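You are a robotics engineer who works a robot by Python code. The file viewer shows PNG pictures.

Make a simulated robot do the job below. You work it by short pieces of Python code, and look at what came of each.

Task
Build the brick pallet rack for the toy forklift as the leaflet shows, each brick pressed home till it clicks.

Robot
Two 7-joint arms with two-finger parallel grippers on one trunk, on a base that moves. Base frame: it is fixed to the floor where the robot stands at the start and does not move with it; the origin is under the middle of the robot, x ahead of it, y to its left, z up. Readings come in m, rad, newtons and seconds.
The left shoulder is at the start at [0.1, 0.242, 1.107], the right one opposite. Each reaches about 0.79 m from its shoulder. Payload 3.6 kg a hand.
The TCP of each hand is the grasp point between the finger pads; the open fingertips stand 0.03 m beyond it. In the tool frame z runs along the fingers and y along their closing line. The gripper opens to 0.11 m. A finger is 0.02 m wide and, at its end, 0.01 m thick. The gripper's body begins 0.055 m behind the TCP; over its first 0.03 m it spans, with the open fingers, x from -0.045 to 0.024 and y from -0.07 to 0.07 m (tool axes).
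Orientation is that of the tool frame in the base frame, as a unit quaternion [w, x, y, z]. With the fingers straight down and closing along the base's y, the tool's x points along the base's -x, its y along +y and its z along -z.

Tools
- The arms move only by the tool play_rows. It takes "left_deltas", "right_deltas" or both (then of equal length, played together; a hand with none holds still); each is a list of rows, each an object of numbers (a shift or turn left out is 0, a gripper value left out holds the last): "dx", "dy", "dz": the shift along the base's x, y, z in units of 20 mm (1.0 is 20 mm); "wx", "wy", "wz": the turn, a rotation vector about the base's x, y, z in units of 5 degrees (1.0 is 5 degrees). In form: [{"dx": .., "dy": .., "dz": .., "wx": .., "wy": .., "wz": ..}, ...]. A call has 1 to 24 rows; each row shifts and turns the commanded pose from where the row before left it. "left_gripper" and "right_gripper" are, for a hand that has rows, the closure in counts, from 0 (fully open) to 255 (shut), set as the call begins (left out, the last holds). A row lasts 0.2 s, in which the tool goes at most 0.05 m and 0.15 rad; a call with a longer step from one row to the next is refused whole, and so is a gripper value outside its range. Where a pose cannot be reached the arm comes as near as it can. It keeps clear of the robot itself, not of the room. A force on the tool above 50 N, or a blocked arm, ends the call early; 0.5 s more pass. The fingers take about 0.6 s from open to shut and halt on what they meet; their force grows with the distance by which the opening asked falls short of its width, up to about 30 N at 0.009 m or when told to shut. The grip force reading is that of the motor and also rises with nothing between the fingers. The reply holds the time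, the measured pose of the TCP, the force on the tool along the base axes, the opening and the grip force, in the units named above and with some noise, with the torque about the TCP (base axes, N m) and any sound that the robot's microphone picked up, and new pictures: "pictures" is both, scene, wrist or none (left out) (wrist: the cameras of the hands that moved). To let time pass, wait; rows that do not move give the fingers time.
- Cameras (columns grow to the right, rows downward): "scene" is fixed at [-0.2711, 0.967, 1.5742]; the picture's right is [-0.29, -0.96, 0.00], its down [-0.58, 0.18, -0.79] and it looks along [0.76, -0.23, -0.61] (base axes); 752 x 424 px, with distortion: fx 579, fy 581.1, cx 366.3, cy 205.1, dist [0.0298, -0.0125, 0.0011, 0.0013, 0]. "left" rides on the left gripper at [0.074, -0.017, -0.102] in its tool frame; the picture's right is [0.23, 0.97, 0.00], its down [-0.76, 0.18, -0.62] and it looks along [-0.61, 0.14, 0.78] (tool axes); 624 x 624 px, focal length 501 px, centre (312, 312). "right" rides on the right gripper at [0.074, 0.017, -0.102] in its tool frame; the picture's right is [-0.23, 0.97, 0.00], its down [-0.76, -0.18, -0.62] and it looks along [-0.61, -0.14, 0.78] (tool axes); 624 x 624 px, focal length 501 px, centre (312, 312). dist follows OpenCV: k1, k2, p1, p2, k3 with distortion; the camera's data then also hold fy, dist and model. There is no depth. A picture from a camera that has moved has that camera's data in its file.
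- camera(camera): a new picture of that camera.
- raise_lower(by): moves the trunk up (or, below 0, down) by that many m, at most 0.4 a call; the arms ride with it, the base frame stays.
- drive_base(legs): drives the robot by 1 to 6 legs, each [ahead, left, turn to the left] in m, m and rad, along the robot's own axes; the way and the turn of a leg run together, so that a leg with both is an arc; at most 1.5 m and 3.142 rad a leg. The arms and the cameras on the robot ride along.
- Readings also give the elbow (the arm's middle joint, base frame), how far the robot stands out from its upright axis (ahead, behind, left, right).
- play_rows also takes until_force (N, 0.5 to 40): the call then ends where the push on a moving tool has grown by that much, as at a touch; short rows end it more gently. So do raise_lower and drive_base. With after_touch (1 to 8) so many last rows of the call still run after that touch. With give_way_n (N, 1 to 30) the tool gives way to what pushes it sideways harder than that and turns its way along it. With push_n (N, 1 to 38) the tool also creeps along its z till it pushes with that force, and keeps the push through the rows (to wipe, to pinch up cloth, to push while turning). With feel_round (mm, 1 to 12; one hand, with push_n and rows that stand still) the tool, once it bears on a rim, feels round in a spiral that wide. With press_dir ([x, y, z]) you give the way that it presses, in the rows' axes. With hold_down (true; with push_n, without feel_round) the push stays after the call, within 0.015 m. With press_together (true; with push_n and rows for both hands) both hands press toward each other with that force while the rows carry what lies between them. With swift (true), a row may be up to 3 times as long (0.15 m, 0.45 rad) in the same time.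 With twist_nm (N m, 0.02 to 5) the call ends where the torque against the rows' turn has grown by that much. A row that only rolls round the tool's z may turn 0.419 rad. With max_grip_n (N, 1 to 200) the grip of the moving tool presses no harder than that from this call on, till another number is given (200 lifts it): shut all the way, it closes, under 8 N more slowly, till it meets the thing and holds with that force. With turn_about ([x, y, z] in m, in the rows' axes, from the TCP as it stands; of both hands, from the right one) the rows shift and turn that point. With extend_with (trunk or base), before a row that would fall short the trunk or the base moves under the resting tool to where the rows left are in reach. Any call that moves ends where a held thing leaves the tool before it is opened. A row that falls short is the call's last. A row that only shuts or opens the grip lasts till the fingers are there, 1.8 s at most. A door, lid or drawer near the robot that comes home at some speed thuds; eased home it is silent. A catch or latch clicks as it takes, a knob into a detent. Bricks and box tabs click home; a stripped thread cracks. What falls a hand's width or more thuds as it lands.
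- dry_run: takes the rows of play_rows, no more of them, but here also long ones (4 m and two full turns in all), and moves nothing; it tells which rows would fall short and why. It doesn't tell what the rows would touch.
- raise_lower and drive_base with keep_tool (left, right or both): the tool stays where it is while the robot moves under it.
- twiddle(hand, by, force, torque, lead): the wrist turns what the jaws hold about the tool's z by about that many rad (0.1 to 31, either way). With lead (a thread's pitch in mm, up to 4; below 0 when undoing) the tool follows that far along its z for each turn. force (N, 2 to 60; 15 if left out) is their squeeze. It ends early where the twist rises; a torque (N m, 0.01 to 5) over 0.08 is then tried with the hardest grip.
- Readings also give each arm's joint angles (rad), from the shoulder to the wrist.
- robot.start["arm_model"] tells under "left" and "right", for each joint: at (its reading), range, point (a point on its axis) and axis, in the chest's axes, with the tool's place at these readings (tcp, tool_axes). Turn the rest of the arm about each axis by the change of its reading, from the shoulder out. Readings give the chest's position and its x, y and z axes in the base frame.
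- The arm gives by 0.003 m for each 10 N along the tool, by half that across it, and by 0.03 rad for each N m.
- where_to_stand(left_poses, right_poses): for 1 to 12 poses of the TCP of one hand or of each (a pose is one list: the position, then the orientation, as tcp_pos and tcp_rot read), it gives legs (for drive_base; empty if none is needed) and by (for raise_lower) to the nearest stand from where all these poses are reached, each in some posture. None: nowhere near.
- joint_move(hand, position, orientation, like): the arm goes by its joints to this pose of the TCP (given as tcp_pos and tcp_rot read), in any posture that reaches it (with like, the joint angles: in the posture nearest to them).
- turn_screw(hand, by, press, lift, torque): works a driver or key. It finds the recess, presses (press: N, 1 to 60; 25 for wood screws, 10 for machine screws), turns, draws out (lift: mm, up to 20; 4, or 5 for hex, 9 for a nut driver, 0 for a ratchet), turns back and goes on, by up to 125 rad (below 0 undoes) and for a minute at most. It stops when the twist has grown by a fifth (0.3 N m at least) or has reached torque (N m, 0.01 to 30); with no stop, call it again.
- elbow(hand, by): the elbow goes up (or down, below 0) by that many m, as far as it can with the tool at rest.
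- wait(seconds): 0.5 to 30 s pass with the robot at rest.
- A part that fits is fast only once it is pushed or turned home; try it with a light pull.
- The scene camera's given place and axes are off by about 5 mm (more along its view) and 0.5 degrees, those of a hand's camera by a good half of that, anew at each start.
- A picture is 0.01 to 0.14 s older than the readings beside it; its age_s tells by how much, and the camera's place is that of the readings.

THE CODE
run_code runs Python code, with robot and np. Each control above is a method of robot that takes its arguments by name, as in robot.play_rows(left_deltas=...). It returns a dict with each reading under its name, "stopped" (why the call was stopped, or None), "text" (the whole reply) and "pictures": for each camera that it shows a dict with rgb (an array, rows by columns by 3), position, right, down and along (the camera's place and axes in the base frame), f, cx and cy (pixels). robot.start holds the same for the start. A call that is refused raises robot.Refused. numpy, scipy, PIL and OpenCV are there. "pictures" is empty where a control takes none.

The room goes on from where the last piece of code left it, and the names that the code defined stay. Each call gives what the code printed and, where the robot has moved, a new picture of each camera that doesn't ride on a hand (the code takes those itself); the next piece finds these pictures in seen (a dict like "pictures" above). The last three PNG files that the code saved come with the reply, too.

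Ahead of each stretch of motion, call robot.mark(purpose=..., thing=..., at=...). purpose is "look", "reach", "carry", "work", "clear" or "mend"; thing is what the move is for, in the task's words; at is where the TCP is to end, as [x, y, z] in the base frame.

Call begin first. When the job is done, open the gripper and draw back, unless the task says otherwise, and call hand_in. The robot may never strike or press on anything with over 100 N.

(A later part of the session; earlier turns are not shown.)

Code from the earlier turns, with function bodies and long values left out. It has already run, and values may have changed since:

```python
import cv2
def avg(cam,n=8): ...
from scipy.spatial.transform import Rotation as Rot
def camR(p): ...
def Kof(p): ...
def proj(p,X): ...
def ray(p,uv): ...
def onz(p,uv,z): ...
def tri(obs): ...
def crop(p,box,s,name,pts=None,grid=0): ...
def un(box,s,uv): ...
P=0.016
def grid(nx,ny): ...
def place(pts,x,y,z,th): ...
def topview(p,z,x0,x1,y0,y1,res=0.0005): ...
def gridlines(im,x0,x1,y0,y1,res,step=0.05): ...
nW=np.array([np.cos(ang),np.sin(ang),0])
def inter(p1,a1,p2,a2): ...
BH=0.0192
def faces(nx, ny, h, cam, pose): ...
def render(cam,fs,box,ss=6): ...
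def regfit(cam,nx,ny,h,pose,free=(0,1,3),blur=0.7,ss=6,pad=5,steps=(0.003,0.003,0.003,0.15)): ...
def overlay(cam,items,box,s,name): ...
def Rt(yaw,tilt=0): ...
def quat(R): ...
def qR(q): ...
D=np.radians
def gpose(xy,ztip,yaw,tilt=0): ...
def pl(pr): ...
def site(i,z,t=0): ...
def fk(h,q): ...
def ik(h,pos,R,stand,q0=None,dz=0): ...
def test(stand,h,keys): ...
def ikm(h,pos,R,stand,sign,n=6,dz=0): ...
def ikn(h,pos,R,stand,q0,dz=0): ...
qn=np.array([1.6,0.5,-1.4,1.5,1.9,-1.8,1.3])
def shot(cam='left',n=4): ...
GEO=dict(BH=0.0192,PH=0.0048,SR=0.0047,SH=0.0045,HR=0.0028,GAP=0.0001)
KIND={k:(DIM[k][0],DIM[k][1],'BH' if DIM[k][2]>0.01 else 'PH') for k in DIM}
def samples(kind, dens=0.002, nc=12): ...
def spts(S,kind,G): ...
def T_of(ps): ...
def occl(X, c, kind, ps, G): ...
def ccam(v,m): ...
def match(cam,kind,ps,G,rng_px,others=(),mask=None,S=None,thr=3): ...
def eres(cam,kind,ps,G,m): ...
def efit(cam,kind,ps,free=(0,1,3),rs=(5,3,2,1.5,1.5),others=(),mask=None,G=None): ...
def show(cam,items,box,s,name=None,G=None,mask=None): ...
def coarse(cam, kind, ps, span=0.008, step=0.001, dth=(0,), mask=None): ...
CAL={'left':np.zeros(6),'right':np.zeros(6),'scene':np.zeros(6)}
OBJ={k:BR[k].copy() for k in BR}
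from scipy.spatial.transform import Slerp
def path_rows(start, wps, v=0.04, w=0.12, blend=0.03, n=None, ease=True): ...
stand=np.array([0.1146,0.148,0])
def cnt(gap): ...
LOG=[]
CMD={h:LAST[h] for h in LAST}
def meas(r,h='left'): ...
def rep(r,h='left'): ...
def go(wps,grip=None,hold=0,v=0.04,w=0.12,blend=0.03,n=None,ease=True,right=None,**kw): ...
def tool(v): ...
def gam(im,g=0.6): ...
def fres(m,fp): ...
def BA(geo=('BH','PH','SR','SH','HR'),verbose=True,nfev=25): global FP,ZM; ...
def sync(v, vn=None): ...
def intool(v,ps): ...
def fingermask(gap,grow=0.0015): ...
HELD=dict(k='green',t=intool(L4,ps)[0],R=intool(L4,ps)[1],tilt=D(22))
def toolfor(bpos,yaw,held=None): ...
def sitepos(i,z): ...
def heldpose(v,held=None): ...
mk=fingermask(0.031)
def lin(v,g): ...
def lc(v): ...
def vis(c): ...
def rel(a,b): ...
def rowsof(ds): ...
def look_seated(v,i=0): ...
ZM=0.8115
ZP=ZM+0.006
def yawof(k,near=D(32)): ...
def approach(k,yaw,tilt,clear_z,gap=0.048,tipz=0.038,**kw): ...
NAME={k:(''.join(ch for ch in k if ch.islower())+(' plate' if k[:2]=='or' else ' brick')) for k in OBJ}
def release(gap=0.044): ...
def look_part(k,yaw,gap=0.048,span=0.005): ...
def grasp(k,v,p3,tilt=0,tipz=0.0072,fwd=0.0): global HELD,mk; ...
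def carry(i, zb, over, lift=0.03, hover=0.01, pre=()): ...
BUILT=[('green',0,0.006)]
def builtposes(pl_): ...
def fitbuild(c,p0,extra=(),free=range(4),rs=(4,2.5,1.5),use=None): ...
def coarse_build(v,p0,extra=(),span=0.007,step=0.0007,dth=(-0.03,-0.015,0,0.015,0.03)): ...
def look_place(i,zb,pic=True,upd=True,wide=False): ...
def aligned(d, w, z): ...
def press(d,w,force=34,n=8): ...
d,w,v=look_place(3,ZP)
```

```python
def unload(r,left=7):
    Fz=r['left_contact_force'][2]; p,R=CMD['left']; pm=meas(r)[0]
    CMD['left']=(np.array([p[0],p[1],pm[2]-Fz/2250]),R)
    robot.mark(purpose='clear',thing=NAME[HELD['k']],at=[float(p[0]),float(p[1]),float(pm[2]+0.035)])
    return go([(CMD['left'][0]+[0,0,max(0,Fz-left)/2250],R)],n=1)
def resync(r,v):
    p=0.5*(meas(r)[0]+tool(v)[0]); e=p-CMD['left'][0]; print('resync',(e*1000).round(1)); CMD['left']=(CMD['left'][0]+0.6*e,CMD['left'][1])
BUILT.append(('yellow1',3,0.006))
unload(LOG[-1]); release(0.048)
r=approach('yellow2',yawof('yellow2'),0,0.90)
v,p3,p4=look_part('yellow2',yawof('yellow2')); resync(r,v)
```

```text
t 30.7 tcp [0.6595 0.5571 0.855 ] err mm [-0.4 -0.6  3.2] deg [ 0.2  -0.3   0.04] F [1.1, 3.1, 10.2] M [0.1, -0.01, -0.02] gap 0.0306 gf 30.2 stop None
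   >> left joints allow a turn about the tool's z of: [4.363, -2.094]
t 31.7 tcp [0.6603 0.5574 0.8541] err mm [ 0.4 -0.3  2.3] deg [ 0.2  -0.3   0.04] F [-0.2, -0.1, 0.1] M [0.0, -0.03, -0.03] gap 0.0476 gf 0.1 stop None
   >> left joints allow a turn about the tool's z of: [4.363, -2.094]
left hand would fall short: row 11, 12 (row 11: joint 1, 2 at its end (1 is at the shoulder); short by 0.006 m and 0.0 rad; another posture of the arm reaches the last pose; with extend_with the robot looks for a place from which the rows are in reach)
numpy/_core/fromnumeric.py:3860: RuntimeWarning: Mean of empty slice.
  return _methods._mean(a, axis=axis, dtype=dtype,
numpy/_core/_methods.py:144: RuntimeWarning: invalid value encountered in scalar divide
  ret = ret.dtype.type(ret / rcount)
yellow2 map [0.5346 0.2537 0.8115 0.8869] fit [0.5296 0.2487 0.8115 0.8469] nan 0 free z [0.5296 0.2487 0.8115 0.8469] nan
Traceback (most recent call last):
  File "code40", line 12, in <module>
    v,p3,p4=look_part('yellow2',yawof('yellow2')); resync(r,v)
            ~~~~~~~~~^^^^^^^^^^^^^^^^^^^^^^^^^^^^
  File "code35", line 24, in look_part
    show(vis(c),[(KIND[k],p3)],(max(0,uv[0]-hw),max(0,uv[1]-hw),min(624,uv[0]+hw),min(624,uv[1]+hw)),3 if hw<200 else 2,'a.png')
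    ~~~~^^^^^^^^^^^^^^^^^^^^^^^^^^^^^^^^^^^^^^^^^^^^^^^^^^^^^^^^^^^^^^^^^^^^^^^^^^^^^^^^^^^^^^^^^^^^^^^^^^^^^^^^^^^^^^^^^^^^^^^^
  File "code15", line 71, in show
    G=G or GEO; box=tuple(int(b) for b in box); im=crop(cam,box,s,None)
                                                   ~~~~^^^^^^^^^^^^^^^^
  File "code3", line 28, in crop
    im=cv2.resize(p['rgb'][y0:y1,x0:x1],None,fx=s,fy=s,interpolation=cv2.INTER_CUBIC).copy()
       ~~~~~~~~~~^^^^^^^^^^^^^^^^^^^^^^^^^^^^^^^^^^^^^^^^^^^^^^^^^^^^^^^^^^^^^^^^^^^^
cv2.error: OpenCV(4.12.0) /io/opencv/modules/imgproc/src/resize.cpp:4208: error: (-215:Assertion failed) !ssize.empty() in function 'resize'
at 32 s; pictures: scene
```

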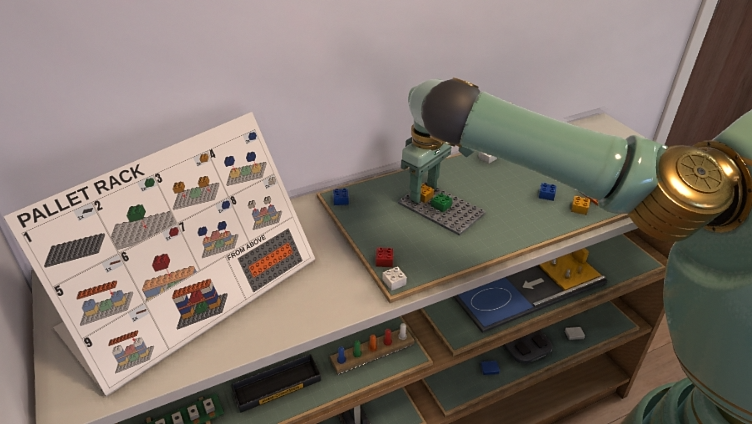

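```python
r=LOG[-1]; qc=np.array(r['left_joint angles']); print(qc)
CMD['left']=(CMD['left'][0]+[0,0,0.002],CMD['left'][1])
def chestT(r): return np.array(r['chest position']),np.array(r['chest axes']).T
cp,ca=chestT(r)
def fkw(q): p,R,pts,_=fk('left',q); return cp+ca@p,ca@R,cp+pts@ca.T
pA=np.array([0.64,0.52,0.95]); RA=CMD['left'][1]
qa,e=ik('left',pA,RA,stand,qc); print('A',qa.round(2),e)
pB,RB=gpose(OBJ['yellow2'][:2],0.92,yawof('yellow2'),0)
qb,e,el,mg=ikn('left',pB,RB,stand,qn); print('B',qb.round(2),e,el,mg.min())
for s in np.linspace(0,1,11):
    p,R,pts=fkw(qa+(qb-qa)*s); print(round(s,1),p.round(3),'u',(p@nW).round(2),'z axis',R[:,2].round(2),'elbow',pts[3].round(2))
for k in ['orange1','orange2','blueC','blueD','yellow2']:
    for yw in ([yawof(k),yawof(k)-np.pi/2] if k[0]!='o' else [OBJ[k][3]]):
        rows=path_rows(CMD['left'],[(pA,RA),gpose(OBJ[k][:2],0.87,yw),gpose(OBJ[k][:2],0.815,yw)]); print(k,np.degrees(yw).round(),robot.dry_run(left_deltas=rows)['text'][:150])
```

```text
[-0.941  2.201  0.74   1.501  2.227 -1.3    1.311]
A [-0.66  2.2   0.71  1.67  2.38 -1.51  1.5 ] 1.1078755875892547e-05
B [ 2.36  0.48 -2.08  2.1   2.3  -1.36  2.68] 0.00046234659554213084 [0.46515507 0.51275847 1.24897323] 0.3206867118221246
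0.0 [0.639 0.52  0.951] u 0.71 z axis [-0.  0. -1.] elbow [0.38 0.63 1.22]
0.1 [0.605 0.594 0.967] u 0.69 z axis [ 0.06 -0.03 -1.  ] elbow [0.32 0.66 1.22]
0.2 [0.571 0.626 0.954] u 0.66 z axis [ 0.11 -0.14 -0.98] elbow [0.27 0.69 1.19]
0.3 [0.555 0.611 0.925] u 0.64 z axis [ 0.15 -0.29 -0.94] elbow [0.24 0.7  1.14]
0.4 [0.56  0.557 0.9  ] u 0.64 z axis [ 0.15 -0.46 -0.87] elbow [0.25 0.7  1.09]
0.5 [0.575 0.475 0.895] u 0.64 z axis [ 0.11 -0.6  -0.8 ] elbow [0.28 0.69 1.05]
0.6 [0.583 0.384 0.909] u 0.64 z axis [ 0.01 -0.66 -0.75] elbow [0.34 0.67 1.03]
0.7 [0.573 0.303 0.931] u 0.61 z axis [-0.09 -0.63 -0.77] elbow [0.4  0.64 1.05]
0.8 [0.551 0.248 0.945] u 0.58 z axis [-0.15 -0.5  -0.85] elbow [0.45 0.6  1.1 ]
0.9 [0.533 0.231 0.948] u 0.56 z axis [-0.12 -0.28 -0.95] elbow [0.47 0.56 1.17]
1.0 [0.533 0.253 0.951] u 0.57 z axis [-0.  0. -1.] elbow [0.46 0.51 1.25]
orange1 9.0 left hand would fall short: row 11, 12, 13, 14 (row 11: joint 1, 2 at its end (1 is at the shoulder); short by 0.021 m and 0.017 rad; another posture 
orange2 11.0 left hand would fall short: row 11, 12, 13, 14, 15 (row 11: joint 1, 2 at its end (1 is at the shoulder); short by 0.031 m and 0.035 rad; another post
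blueC 39.0 left hand would fall short: row 9, 10, 11, 12, 13, 14 (row 9: joint 1, 2 at its end (1 is at the shoulder); short by 0.011 m and 0.0 rad; another post
blueC -51.0 left hand would fall short: row 12, 13, 14, 15, 16, 17, 18 (row 12: joint 1, 2 at its end (1 is at the shoulder); short by 0.025 m and 0.105 rad; anot
blueD 55.0 every row is in reach
blueD -35.0 every row is in reach
yellow2 51.0 left hand would fall short: row 12, 13 (row 12: joint 1, 2 at its end (1 is at the shoulder); short by 0.01 m and 0.0 rad; another posture of the arm 
yellow2 -39.0 left hand would fall short: row 15, 16 (row 15: joint 1, 2 at its end (1 is at the shoulder); short by 0.007 m and 0.017 rad; another posture of the a
at 32 s; pictures: scene
```

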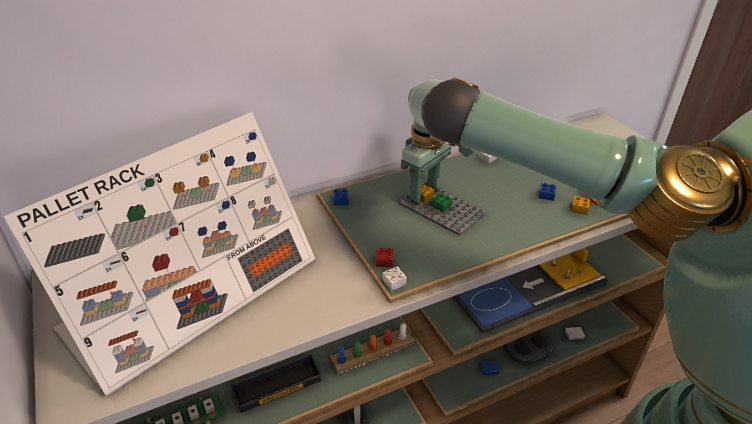

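```python
pA=np.array([0.645,0.535,0.965]); pB,RB=gpose(OBJ['yellow2'][:2],0.925,yawof('yellow2'),0)
qa,e=ik('left',pA,RA,stand,qc); qb,e,el,mg=ikn('left',pB,RB,stand,qn)
print(qb.round(2),min(fkw(qa+(qb-qa)*s)[0][2] for s in np.linspace(0,1,21)))
print('grasp',ikn('left',*gpose(OBJ['yellow2'][:2],ZM+0.007,yawof('yellow2')),stand,qb))
robot.mark(purpose='reach',thing='yellow brick',at=[float(x) for x in gpose(OBJ['yellow2'][:2],ZM+0.007,yawof('yellow2'))[0]])
p0=CMD['left'][0]
r=go([(p0+[0,0,0.05],RA),(pA,RA)],v=0.04,blend=0.02)
r=robot.joint_move(hand='left',position=[float(x) for x in pB],orientation=[float(x) for x in quat(RB)],like=[float(x) for x in qb]); LOG.append(r)
CMD['left']=(pB,RB); rep(r); print(r['left_joint angles'],r['left_elbow'])
pre=gpose(OBJ['yellow2'][:2],ZM+0.038,yawof('yellow2')); gr=gpose(OBJ['yellow2'][:2],ZM+0.007,yawof('yellow2'))
print(robot.dry_run(left_deltas=path_rows(CMD['left'],[pre,gr,pre,gpose(sitepos(-3,0)[:2],0.85,OBJ['plate'][3]),gpose(sitepos(-3,0)[:2],0.81,OBJ['plate'][3])]))['text'])
```

```text
[ 2.37  0.49 -2.08  2.1   2.32 -1.37  2.68] 0.8997823106188871
grasp (array([ 2.07782533,  0.46563217, -2.12145144,  2.08187516,  1.95240585,
       -1.27729881,  2.78177848]), np.float64(0.0007928289784307659), array([0.49740421, 0.50768473, 1.17235375]), array([0.88923467, 0.86706217, 0.44417856, 0.43139484, 0.90993415,
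       1.58504119, 0.22019152]))
t 33.2 tcp [0.6435 0.5345 0.9613] err mm [-1.5 -0.5 -3.7] deg [-0.27 -0.31  0.04] F [0.8, -0.1, 0.3] M [-0.01, 0.0, 0.01] gap 0.0476 gf 0.1 stop None
   >> left joints allow a turn about the tool's z of: [4.712, -1.92]
t 38.5 tcp [0.5335 0.2543 0.954 ] err mm [-1.1  0.6 -1. ] deg [ 0.21  0.1  -0.25] F [0.0, -0.8, 0.0] M [0.04, -0.02, -0.01] gap 0.0476 gf 0.1 stop None
[2.382, 0.483, -2.089, 2.096, 2.325, -1.36, 2.663] [0.4635, 0.5113, 1.2532]
every row is in reach
at 39 s; pictures: scene
```

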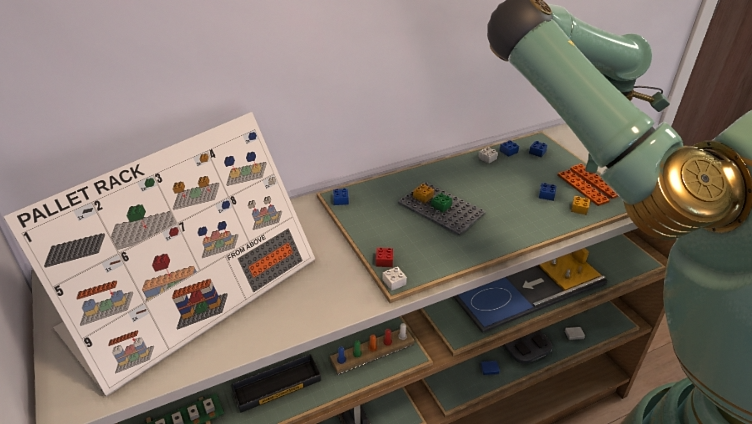

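```python
v,p3,p4=look_part('yellow2',yawof('yellow2'))
assert abs(p3[:2]-OBJ['yellow2'][:2]).max()<0.004
def grasp(k,v,p3,tilt=0,tipz=0.0068,fwd=0.0,vel=0.016):
    global HELD,mk
    tp,tR=tool(v); pg,Rg=gpose(p3[:2]+fwd*np.array([np.cos(p3[3]),np.sin(p3[3])]),p3[2]+tipz,p3[3],tilt)
    tgt=CMD['left'][0]+(pg-tp)
    r=go([(tgt,Rg)],v=vel)
    assert r['stopped'] is None and np.linalg.norm(r['left_contact_force'])<4
    r=go([],grip=255,hold=1)
    inhand(k,p3,tilt); assert 0.029<r['left_finger_gap']<0.033
    return r
def inhand(k,p3,tilt):
    global HELD,mk
    mk=fingermask(0.031); v,_=shot('left'); c=lc(v); tp,tR=tool(v)
    p0=p3.copy(); tip=tp+0.03*tR[:,2]; p0[3]=np.arctan2(-tR[1,0],-tR[0,0]); lat=np.array([-np.sin(p0[3]),np.cos(p0[3]),0]); p0[:3]+=lat*(lat@(tip-p0[:3]))
    p0=coarse(v|{kk:c[kk] for kk in('position','right','down','along')},KIND[k],p0,span=0.003,step=0.0005,mask=mk)
    ps,e,n=efit(c,KIND[k],p0,free=range(4),rs=(4,3,2,1.5),mask=mk); t,R=intool(v,ps)
    HELD=dict(k=k,t=t,R=R,tilt=tilt); print('held',ps.round(4),round(e,2),n,'in tool',(t*1000).round(2),'tip in brick',(T_of(ps)[0].T@(tip-ps[:3])*1000).round(1))
    return v,ps
grasp('yellow2',v,p3,vel=0.03)
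r=carry(-3,ZP,ZP+0.035,lift=0.04,hover=0.009)
d,w,v=look_place(-3,ZP)
```

```text
yellow2 map [0.5346 0.2537 0.8115 0.8869] fit [0.5338 0.2532 0.8115 0.8925] 0.19 204 free z [0.5338 0.2533 0.8112 0.8919] 0.16
t 40.0 tcp [0.5354 0.2548 0.8477] err mm [ 0.9  1.7 -0.6] deg [ 0.15 -0.05  0.05] F [0.1, -0.2, -0.4] M [0.02, -0.01, -0.01] gap 0.0476 gf 0.0 stop None
   >> left joints allow a turn about the tool's z of: [6.109, -0.524]
t 41.0 tcp [0.5351 0.2549 0.8478] err mm [ 0.6  1.8 -0.5] deg [ 0.15 -0.05  0.05] F [-0.5, 0.3, -0.1] M [0.01, 0.03, 0.0] gap 0.0304 gf 29.9 stop None
   >> left joints allow a turn about the tool's z of: [6.109, -0.524]
held [0.5335 0.2537 0.8132 0.8868] 0.21 138 in tool [ 0.16 -0.28 34.88] tip in brick [0.2 0.3 4.9]
t 44.2 tcp [0.5776 0.5089 0.8626] err mm [ 1.1 -0.   1.2] deg [-0.19 -0.17 -0.  ] F [-0.2, 0.0, 0.0] M [-0.02, -0.03, 0.0] gap 0.0307 gf 30.4 stop None
   >> left joints allow a turn about the tool's z of: [4.712, -1.396]
plate [0.6183 0.5325 0.8124 0.5499] 0.22 555 | 6dof [ 0.6184  0.5324  0.8125  0.5488 -0.0041 -0.0012] 0.2
pred [1.56 1.73 9.98] [-0.3   0.02 -0.62]
fit  [1.57 1.77 9.96] [-0.3   0.02 -0.51]
fit6 [1.57 1.72 9.95] [-0.07  0.08 -0.45]
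at 44 s; pictures: scene, a.png
```

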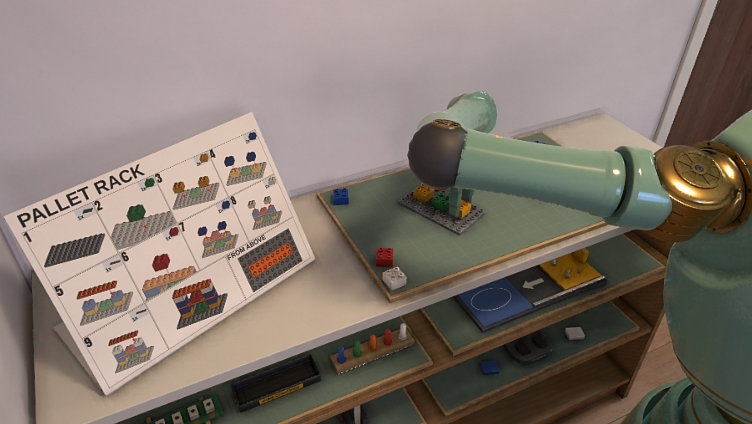

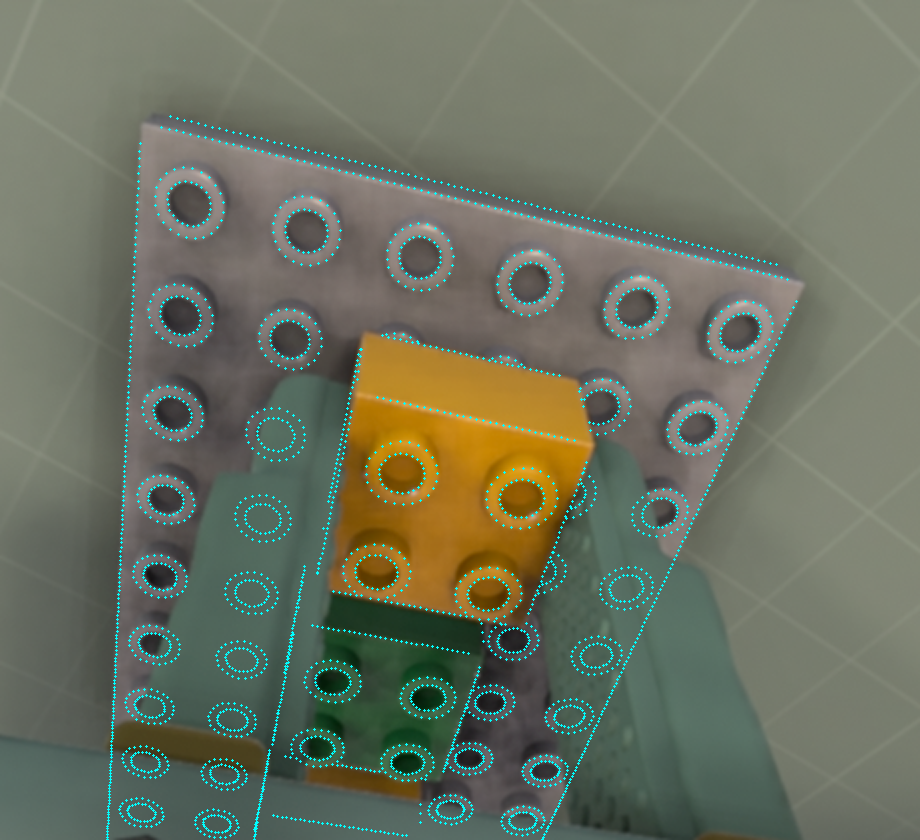

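```python
def seat(i,zb,d,w,force=34,n=8):
    r=go([aligned(d,w,0.0056)],n=2,hold=1)
    d,w,v=look_place(i,zb,pic=False)
    assert np.hypot(d[0],d[1])<0.0015 and abs(w[2])<D(1) and d[2]>0.0035, 'not lined up'
    r=press(d,w,force,n)
    d,w,v=look_place(i,zb); return r,d,w,v
r,d,w,v=seat(-3,ZP,d,w)
```

```text
t 44.9 tcp [0.5775 0.5077 0.8569] err mm [ 1.5  1.1 -0.1] deg [ 0.03 -0.11 -0.05] F [1.0, -0.2, 1.0] M [0.01, 0.0, 0.01] gap 0.0307 gf 30.1 stop None
   >> left joints allow a turn about the tool's z of: [4.712, -1.396]
plate [0.6182 0.532  0.8111 0.55  ] 0.22 490 | 6dof [ 0.6182  0.532   0.8112  0.549  -0.0034 -0.0029] 0.19
pred [-0.62  0.09  4.64] [-0.21 -0.05 -0.11]
fit  [-0.58  0.13  4.57] [-0.21 -0.05 -0.04]
fit6 [-0.59  0.1   4.61] [-0.01  0.11  0.01]
t 46.7 tcp [0.5776 0.5073 0.8567] err mm [1.  0.5 4.3] deg [ 0.05 -0.58 -0.05] F [-8.2, 3.5, 34.3] M [0.12, 0.11, 0.05] gap 0.0307 gf 29.5 stop None
   >> left joints allow a turn about the tool's z of: [4.712, -1.396]
plate [0.6183 0.5336 0.8115 0.5494] 0.2 488 | 6dof [ 0.6183  0.5336  0.8116  0.5484 -0.0033 -0.0028] 0.19
pred [-0.82 -0.6   4.06] [-0.38 -0.56 -0.09]
fit  [-0.77 -0.53  3.99] [-0.38 -0.56  0.03]
fit6 [-0.8  -0.55  4.03] [-0.19 -0.39  0.09]
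at 47 s; pictures: scene, a.png
```

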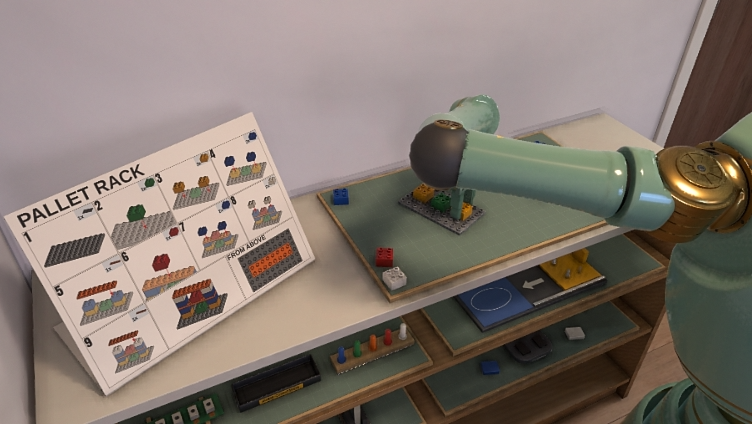

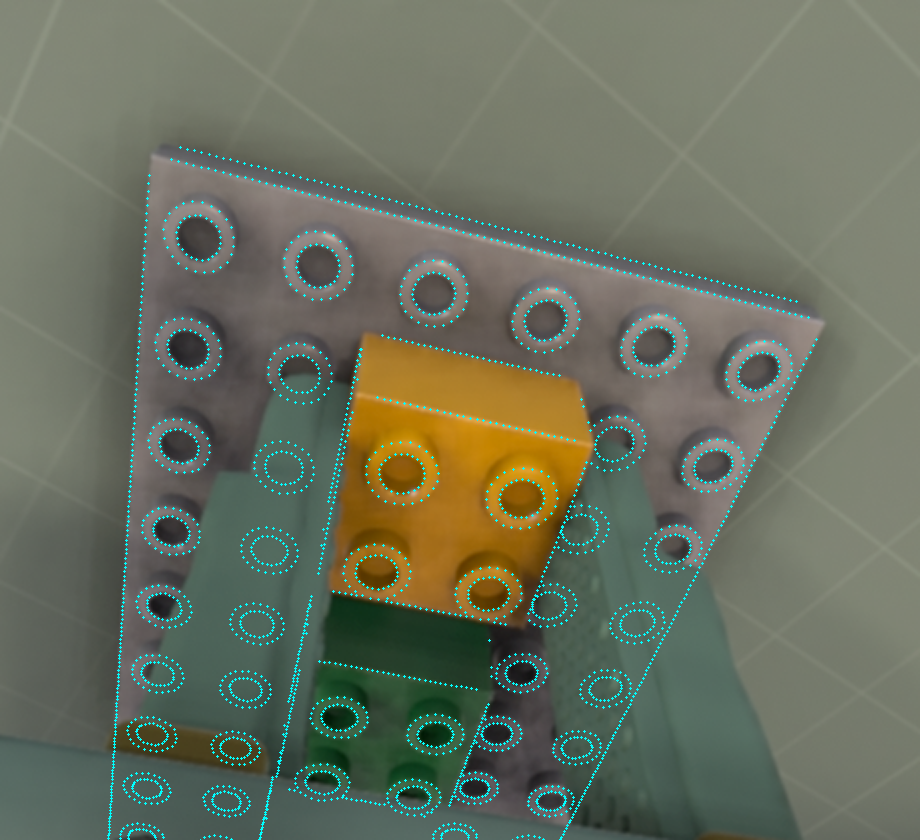

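```python
robot.mark(purpose='work',thing='yellow brick',at=[0.578,0.508,0.8525])
r=robot.play_rows(left_deltas=[{'dx':0.0}]*8,push_n=34,press_dir=[0,0,-1],feel_round=2); LOG.append(r); rep(r)
d,w,v=look_place(-3,ZP)
```

```text
t 50.8 tcp [0.58   0.5072 0.8532] err mm [3.4 0.4 0.8] deg [-0.3  -0.2  -0.53] F [2.9, 0.9, 2.2] M [0.0, 0.05, -0.02] gap 0.0307 gf 29.0 stop stopped in row 8 (left hand): it sank and bears again, or is held from two sides; the commanded pose is now the measured one
   >> left joints allow a turn about the tool's z of: [4.712, -1.396] | the left tool went since the first touch: [0.003, 0.0013, -0.004] | heard: click | stopped in row 8 (left hand): it sank and bears again, or is held from two sides; the commanded pose is now the measured one
plate [0.6209 0.5349 0.8117 0.5535] 0.26 452 | 6dof [ 0.6212  0.5349  0.812   0.5513 -0.0061 -0.008 ] 0.2
pred [ 0.12 -0.2  -0.07] [-0.53 -0.18 -0.61]
fit  [ 0.12 -0.15 -0.09] [-0.53 -0.18 -0.51]
fit6 [-0.   -0.16  0.05] [-0.18  0.28 -0.38]
at 51 s; pictures: scene, a.png
```

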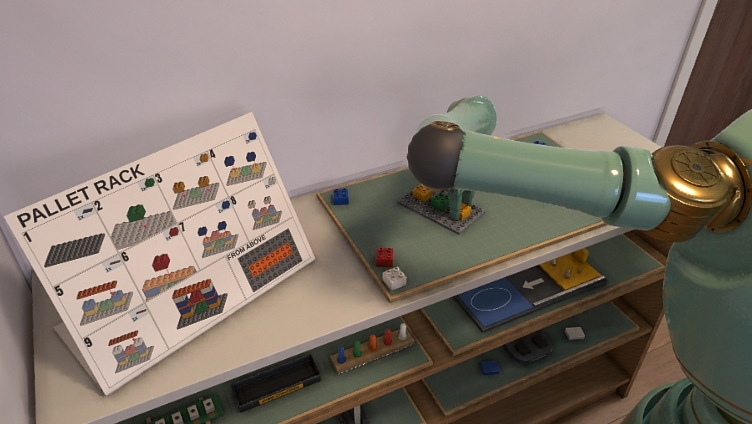

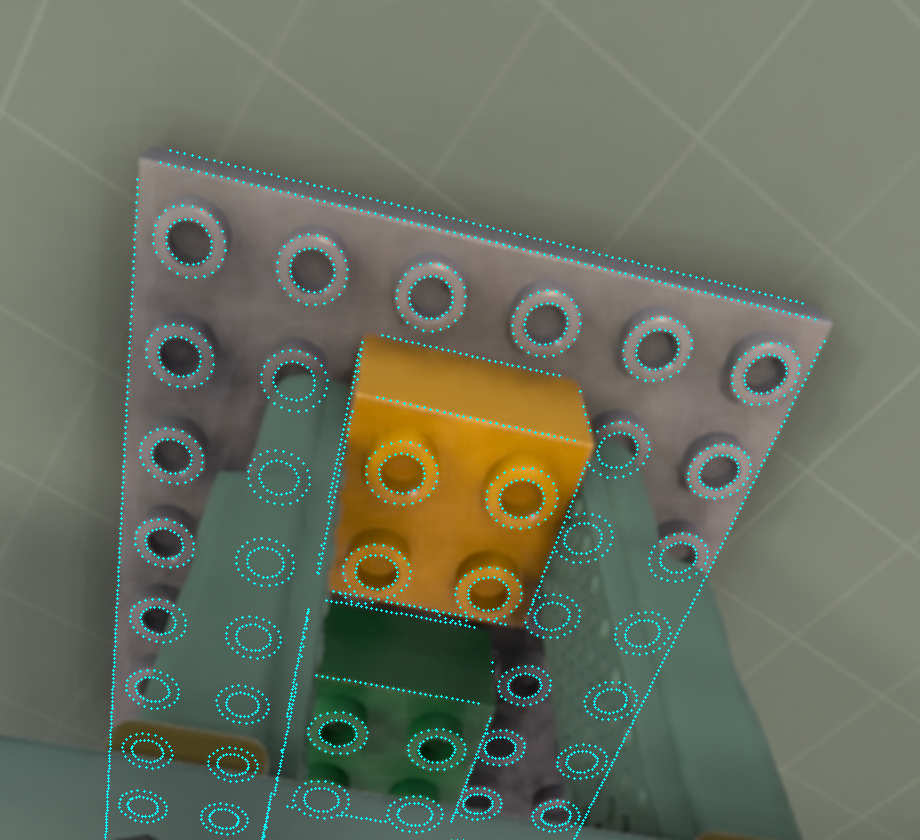

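```python
BUILT.append(('yellow2',-3,0.006))
c=lc(v); pp=np.r_[OBJ['plate'],0,0]; p6,_,_=fitbuild(c,pp,free=range(6),rs=(3,2,1.5))
xs=np.linspace(-0.084,-0.076,33); R_,t_=T_of(p6)
zs=np.linspace(-0.003,0.008,45); prof=[]
for z in zs:
    uv=proj(c,np.array([[-0.0797,y,z] for y in np.linspace(-0.04,0.04,60)])@R_.T+t_).astype(np.float32); prof.append(cv2.remap(c['raw'].astype(np.float32),uv[:,:1],uv[:,1:],cv2.INTER_CUBIC).mean((0,1)))
for z,pv in list(zip(zs,prof))[::2]: print(round(z*1000,1),pv.round(0),end='; ')
CMD['left']=meas(r)
robot.mark(purpose='clear',thing='yellow brick',at=[0.58,0.507,0.90])
release(0.048)
r=approach('blueD',yawof('blueD'),0,0.90); assert r is not None
v,p3,p4=look_part('blueD',yawof('blueD')); resync(r,v)
```

```text
-3.0 [77. 79. 66.]; -2.5 [77. 78. 66.]; -2.0 [76. 78. 66.]; -1.5 [76. 77. 66.]; -1.0 [75. 76. 67.]; -0.5 [75. 75. 68.]; 0.0 [74. 75. 70.]; 0.5 [74. 75. 72.]; 1.0 [75. 75. 74.]; 1.5 [76. 76. 77.]; 2.0 [77. 77. 79.]; 2.5 [78. 78. 80.]; 3.0 [80. 79. 82.]; 3.5 [81. 80. 83.]; 4.0 [82. 81. 83.]; 4.5 [85. 83. 85.]; 5.0 [92. 89. 90.]; 5.5 [105. 100. 100.]; 6.0 [120. 113. 111.]; 6.5 [132. 123. 119.]; 7.0 [135. 124. 119.]; 7.5 [131. 119. 113.]; 8.0 [125. 113. 106.]; t 51.4 tcp [0.5783 0.5071 0.8532] err mm [-1.7 -0.1  0. ] deg [0.11 0.03 0.11] F [0.2, 0.0, 2.2] M [0.03, 0.0, 0.02] gap 0.0472 gf 0.1 stop None
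   >> left joints allow a turn about the tool's z of: [4.712, -1.396]
t 53.9 tcp [0.5952 0.2952 0.8769] err mm [-1.8  0.5 -2.6] deg [ 0.    0.   -0.03] F [-0.5, 0.2, 0.1] M [-0.01, 0.04, -0.04] gap 0.0474 gf 0.1 stop None
   >> left joints allow a turn about the tool's z of: [6.283, -0.698]
blueD map [0.597  0.2947 0.8115 0.9538] fit [0.5974 0.2947 0.8115 0.9582] 0.27 204 free z [0.5972 0.2943 0.8124 0.9581] 0.24
resync [-2.3  0.4 -2.4]
at 54 s; pictures: scene, a.png
```

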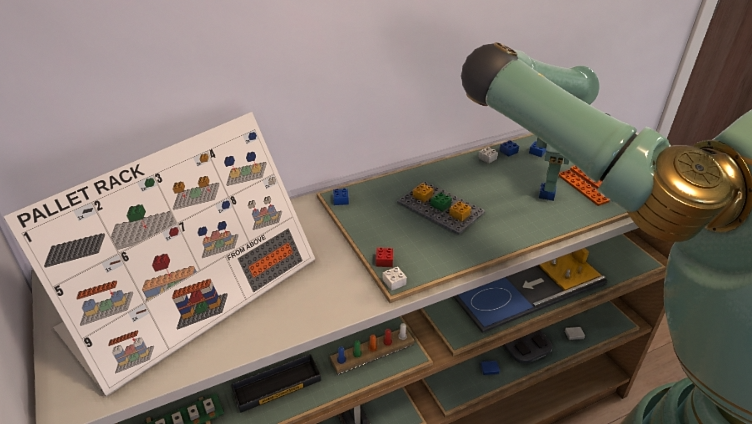

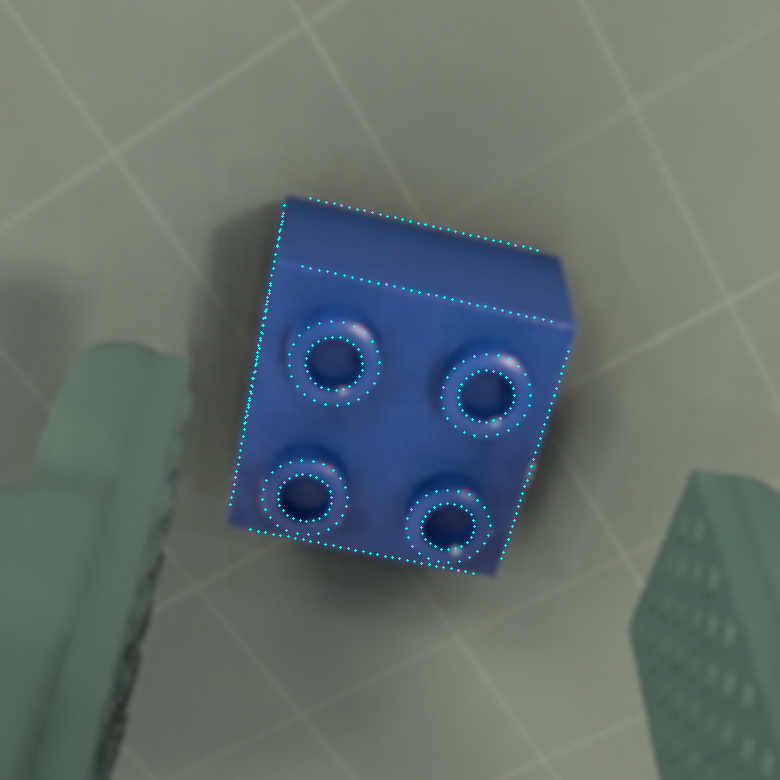

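```python
def seat(i,zb,d,w,force=34,n=8):
    if np.hypot(d[0],d[1])>0.0006 or d[2]>0.009 or abs(w[2])>D(0.6):
        r=go([aligned(d,w,0.0068)],n=2,hold=1)
        d,w,v=look_place(i,zb,pic=False)
    if np.hypot(d[0],d[1])>0.0005:
        r=go([aligned(d,w,min(d[2],0.0056))],n=1,hold=1)
        d,w,v=look_place(i,zb,pic=False)
    assert np.hypot(d[0],d[1])<0.0012 and abs(w[2])<D(1) and d[2]>0.003, 'not lined up'
    r=press(d,w,force,n)
    d,w,v=look_place(i,zb); return r,d,w,v
Z1=ZP+BH
grasp('blueD',v,p4,tipz=0.0055)
r=carry(3,Z1,Z1+0.03,lift=0.035,hover=0.010); assert r is not None
d,w,v=look_place(3,Z1)
r,d,w,v=seat(3,Z1,d,w)
```

```text
t 54.9 tcp [0.598  0.2928 0.8478] err mm [-0.6 -1.4 -0.9] deg [0.1  0.05 0.28] F [-0.2, 0.0, 0.5] M [0.0, 0.0, 0.02] gap 0.0474 gf 0.1 stop None
   >> left joints allow a turn about the tool's z of: [5.934, -0.698]
t 55.9 tcp [0.5983 0.293  0.8479] err mm [-0.3 -1.2 -0.8] deg [0.05 0.15 0.28] F [-0.3, 0.3, -0.1] M [-0.01, 0.01, -0.02] gap 0.0308 gf 29.8 stop None
   >> left joints allow a turn about the tool's z of: [5.934, -0.698]
held [0.5969 0.2938 0.815  0.9576] 0.25 134 in tool [ 0.24 -0.13 33.57] tip in brick [0.3 0.1 3.6]
t 58.8 tcp [0.6613 0.5612 0.8838] err mm [-0.6  0.8  3.5] deg [ 0.11  0.03 -0.03] F [0.8, 0.3, -0.6] M [-0.02, -0.01, -0.02] gap 0.0308 gf 29.9 stop None
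   >> left joints allow a turn about the tool's z of: [4.538, -1.745]
plate [0.6194 0.5324 0.8108 0.551 ] 0.26 650 | 6dof [ 0.6194  0.5324  0.811   0.5512 -0.001   0.004 ] 0.25
pred [ 2.22  2.03 12.11] [-0.12 -0.03 -0.12]
fit  [ 2.41  2.08 11.83] [-0.12 -0.03 -0.2 ]
fit6 [ 2.32  2.06 11.89] [-0.07 -0.26 -0.21]
t 59.6 tcp [0.6631 0.5571 0.8772] err mm [ 2.1 -0.3  2.1] deg [ 0.    0.   -0.21] F [-1.0, 0.5, 0.1] M [-0.02, -0.01, 0.01] gap 0.0308 gf 29.9 stop None
   >> left joints allow a turn about the tool's z of: [4.538, -1.745]
plate [0.6207 0.5336 0.8115 0.5499] 0.22 648 | 6dof [ 6.207e-01  5.335e-01  8.116e-01  5.502e-01 -4.000e-04  3.400e-03] 0.21
pred [ 1.02 -0.78  5.18] [-0.13 -0.03 -0.07]
fit  [ 1.27 -0.71  4.85] [-0.13 -0.03 -0.18]
fit6 [ 1.23 -0.72  4.91] [-0.1  -0.23 -0.19]
t 60.1 tcp [0.6616 0.5575 0.8754] err mm [2.  0.1 0.3] deg [-0.14  0.08  0.12] F [-0.5, -0.7, -0.3] M [-0.02, -0.05, -0.02] gap 0.0308 gf 30.4 stop None
   >> left joints allow a turn about the tool's z of: [4.538, -1.745]
plate [0.6205 0.5325 0.8114 0.5528] 0.24 643 | 6dof [ 0.6205  0.5325  0.8115  0.5529 -0.0016  0.0031] 0.24
pred [-0.03  0.12  4.61] [-0.13 -0.01  0.25]
fit  [0.1  0.16 4.41] [-0.13 -0.01  0.15]
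fit6 [0.07 0.13 4.43] [-0.04 -0.19  0.14]
t 62.0 tcp [0.6624 0.5574 0.8684] err mm [ 2.7  0.1 -2.2] deg [ 0.38 -0.49  0.01] F [-3.7, 2.9, 32.4] M [0.11, 0.11, -0.04] gap 0.0313 gf 30.0 stop None
   >> left joints allow a turn about the tool's z of: [4.538, -1.745] | heard: click
plate [0.62   0.5328 0.8106 0.5513] 0.24 620 | 6dof [ 0.62    0.5327  0.8108  0.5517 -0.0012  0.0052] 0.25
pred [ 0.1  -0.08 -1.31] [-0.16 -0.58  0.23]
fit  [ 0.32 -0.07 -0.12] [-0.16 -0.58  0.07]
fit6 [ 0.28 -0.08 -0.03] [-0.09 -0.88  0.05]
at 62 s; pictures: scene, a.png
```

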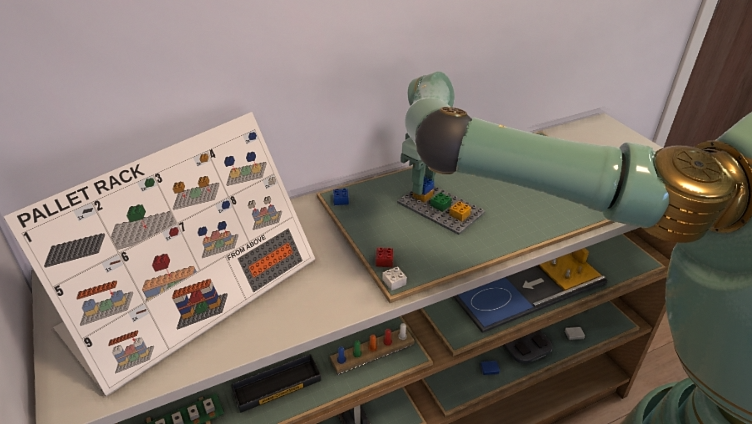

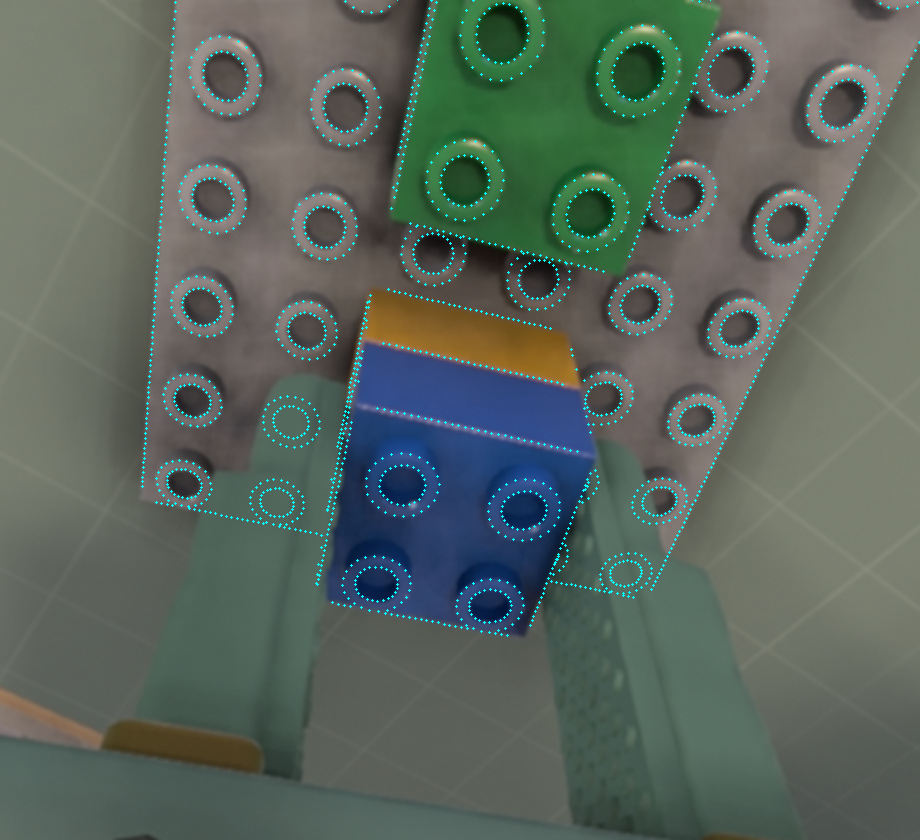

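```python
BUILT.append(('blueD',3,0.006+BH))
unload(LOG[-1]); release(0.048)
r=approach('blueC',yawof('blueC'),0,0.925); assert r is not None
v,p3,p4=look_part('blueC',yawof('blueC')); resync(r,v); print(r['left_joint angles'])
```

```text
t 62.6 tcp [0.6629 0.5574 0.8684] err mm [3.2 0.1 3.1] deg [ 0.17 -0.19  0.01] F [1.2, 2.7, 10.2] M [0.11, -0.07, -0.04] gap 0.031 gf 29.4 stop None
   >> left joints allow a turn about the tool's z of: [4.538, -1.745]
t 63.6 tcp [0.6631 0.5577 0.8682] err mm [3.4 0.4 2.9] deg [ 0.17 -0.19  0.01] F [0.8, 0.7, 0.0] M [-0.02, 0.0, -0.01] gap 0.0476 gf 0.0 stop None
   >> left joints allow a turn about the tool's z of: [4.538, -1.745]
t 66.9 tcp [0.7606 0.2272 0.8795] err mm [2.6 2.2 0. ] deg [ 0.25 -0.03 -0.07] F [-0.6, -0.3, 0.3] M [-0.02, -0.01, -0.02] gap 0.0476 gf 0.1 stop None
   >> left joints allow a turn about the tool's z of: [5.061, -1.396]
blueC map [0.758  0.225  0.8115 0.6738] fit [0.7569 0.2261 0.8115 0.6766] 0.28 191 free z [0.7568 0.226  0.8117 0.677 ] 0.24
resync [ 1.9  2.6 -0.3]
[1.852, 0.089, -1.908, 0.833, 2.332, -1.637, 1.869]
at 67 s; pictures: scene, a.png
```

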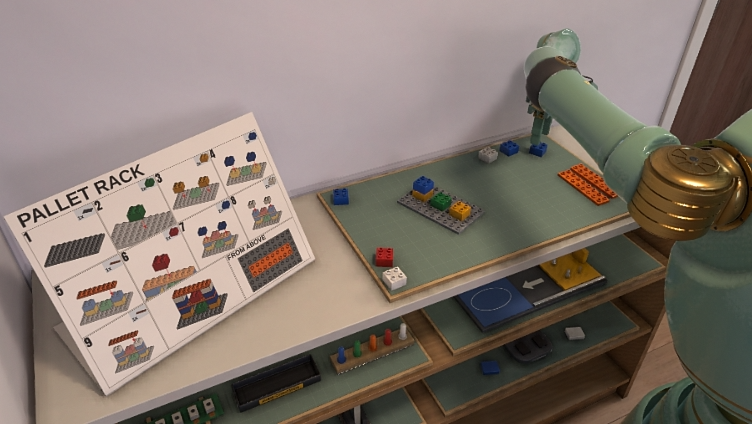

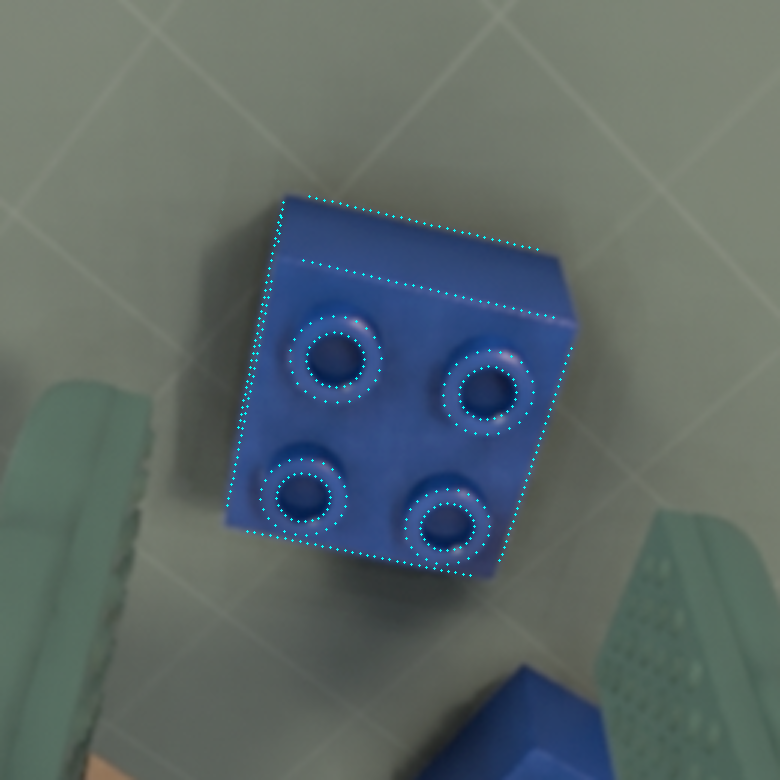

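```python
def carry(i,zb,over,lift=0.03,hover=0.010,pre=()):
    yaw=OBJ['plate'][3]; hov=toolfor(sitepos(i,zb+hover),yaw); p0,Ra=CMD['left']; zt=hov[0][2]+(over-zb-hover)
    wps=[(p0+[0,0,lift]-np.r_[Ra[:2,2]*lift*.6,0],Ra)]+list(pre)
    if zt-wps[0][0][2]>0.02 and not pre: wps.append((np.r_[0.6*p0[:2]+0.4*hov[0][:2],zt],Slerp([0,1],Rot.from_matrix([Ra,hov[1]]))(0.45).as_matrix()))
    wps+=[(np.r_[hov[0][:2],zt],hov[1]),hov]
    t=robot.dry_run(left_deltas=path_rows(CMD['left'],wps,0.035,0.12,0.02))['text']
    if 'every row' not in t: print(t); return None
    robot.mark(purpose='carry',thing=NAME[HELD['k']],at=[float(x) for x in hov[0]-[0,0,hover]])
    return go(wps,v=0.035,blend=0.02,hold=3)
grasp('blueC',v,p4,tipz=0.0065)
r=carry(-3,Z1,Z1+0.03,lift=0.04,hover=0.010); assert r is not None
d,w,v=look_place(-3,Z1)
r,d,w,v=seat(-3,Z1,d,w)
```

```text
t 67.9 tcp [0.7571 0.225  0.8478] err mm [ 0.4  0.4 -0.8] deg [ 0.15 -0.07 -0.25] F [0.6, -0.5, 0.9] M [0.01, -0.01, 0.0] gap 0.0476 gf 0.1 stop None
   >> left joints allow a turn about the tool's z of: [4.887, -1.396]
t 68.5 tcp [0.7572 0.2252 0.8476] err mm [ 0.5  0.6 -1. ] deg [0. 0. 0.] F [0.7, -0.6, 0.0] M [0.0, 0.0, -0.06] gap 0.0305 gf 29.7 stop None
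   >> left joints allow a turn about the tool's z of: [4.887, -1.396]
held [0.757  0.2241 0.8116 0.6762] 0.21 143 in tool [-0.48 -0.09 36.41] tip in brick [-0.5  0.1  6.4]
t 72.0 tcp [0.579  0.5077 0.8811] err mm [ 0.3  0.2 -2. ] deg [0.   0.   0.32] F [0.8, 0.6, 0.1] M [0.05, 0.06, 0.03] gap 0.0305 gf 30.2 stop None
   >> left joints allow a turn about the tool's z of: [4.887, -1.396]
plate [0.6216 0.5332 0.8121 0.5517] 0.22 699 | 6dof [ 0.6216  0.5331  0.8121  0.5511 -0.0032 -0.0018] 0.21
pred [-1.45  1.23  7.69] [ 0.1  -0.05  0.17]
fit  [-1.45  1.21  7.76] [ 0.1  -0.05  0.21]
fit6 [-1.42  1.12  7.8 ] [0.28 0.05 0.24]
t 72.7 tcp [0.5808 0.5067 0.882 ] err mm [ 0.3 -0.5 -0.2] deg [ 0.11  0.03 -0.06] F [0.0, -1.3, 0.2] M [-0.01, 0.01, -0.01] gap 0.0305 gf 30.0 stop None
   >> left joints allow a turn about the tool's z of: [4.887, -1.396]
plate [0.6209 0.5318 0.8117 0.5514] 0.21 717 | 6dof [ 0.6209  0.5317  0.8118  0.5509 -0.0026 -0.0015] 0.2
pred [-0.1  -0.3   8.35] [ 0.13  0.   -0.35]
fit  [-0.05 -0.29  8.33] [ 0.13  0.   -0.36]
fit6 [-0.02 -0.37  8.35] [ 0.28  0.09 -0.33]
t 74.5 tcp [0.5814 0.5059 0.8774] err mm [ 1.  -1.6  3.6] deg [ 0.23 -0.41 -0.06] F [-4.2, 2.0, 34.1] M [0.19, 0.2, 0.02] gap 0.0305 gf 30.2 stop None
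   >> left joints allow a turn about the tool's z of: [4.712, -1.396]
plate [0.6213 0.532  0.8125 0.5519] 0.24 671 | 6dof [ 0.6214  0.532   0.8125  0.5509 -0.0041 -0.0042] 0.2
pred [ 0.5  -1.09  2.79] [-0.09 -0.34 -0.42]
fit  [ 0.13 -1.2   4.04] [-0.09 -0.34 -0.54]
fit6 [ 0.17 -1.31  4.16] [ 0.14 -0.1  -0.48]
at 75 s; pictures: scene, a.png
```

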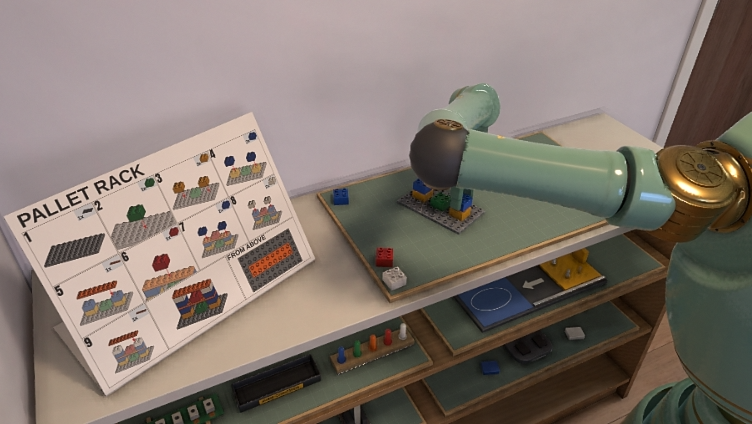

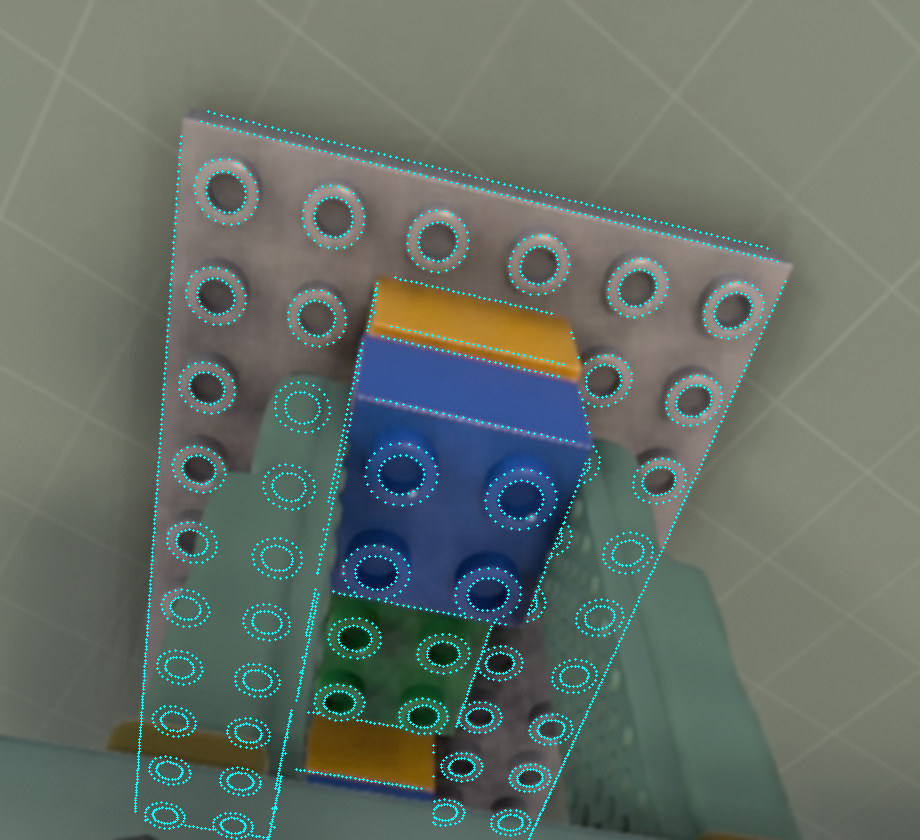

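```python
def feel(mm=2,force=34):
    r=robot.play_rows(left_deltas=[{'dx':0.0}]*8,push_n=force,press_dir=[0,0,-1],feel_round=mm); LOG.append(r); rep(r)
    if 'measured one' in r['text']: CMD['left']=meas(r)
    return r
robot.mark(purpose='work',thing='blue brick',at=[0.581,0.507,0.873])
r=feel()
d,w,v=look_place(-3,Z1)
```

```text
t 78.2 tcp [0.5824 0.5075 0.8728] err mm [ 2. -0. -1.] deg [-0.81 -0.94  0.05] F [2.2, -0.1, 3.0] M [0.06, 0.07, -0.09] gap 0.0305 gf 29.9 stop stopped in row 8 (left hand): it sank and bears again, or is held from two sides; the commanded pose is now the measured one
   >> left joints allow a turn about the tool's z of: [4.712, -1.396] | the left tool went since the first touch: [0.0008, 0.0015, -0.0041] | heard: click | stopped in row 8 (left hand): it sank and bears again, or is held from two sides; the commanded pose is now the measured one
plate [0.6223 0.5335 0.8124 0.5483] 0.24 676 | 6dof [ 0.6224  0.5334  0.8125  0.5469 -0.0067 -0.0042] 0.19
pred [ 0.34  0.05 -1.36] [-1.25 -0.33 -0.26]
fit  [ 0.21 -0.07 -0.27] [-1.25 -0.33 -0.44]
fit6 [ 0.22 -0.21 -0.13] [-0.87 -0.09 -0.36]
at 78 s; pictures: scene, a.png
```

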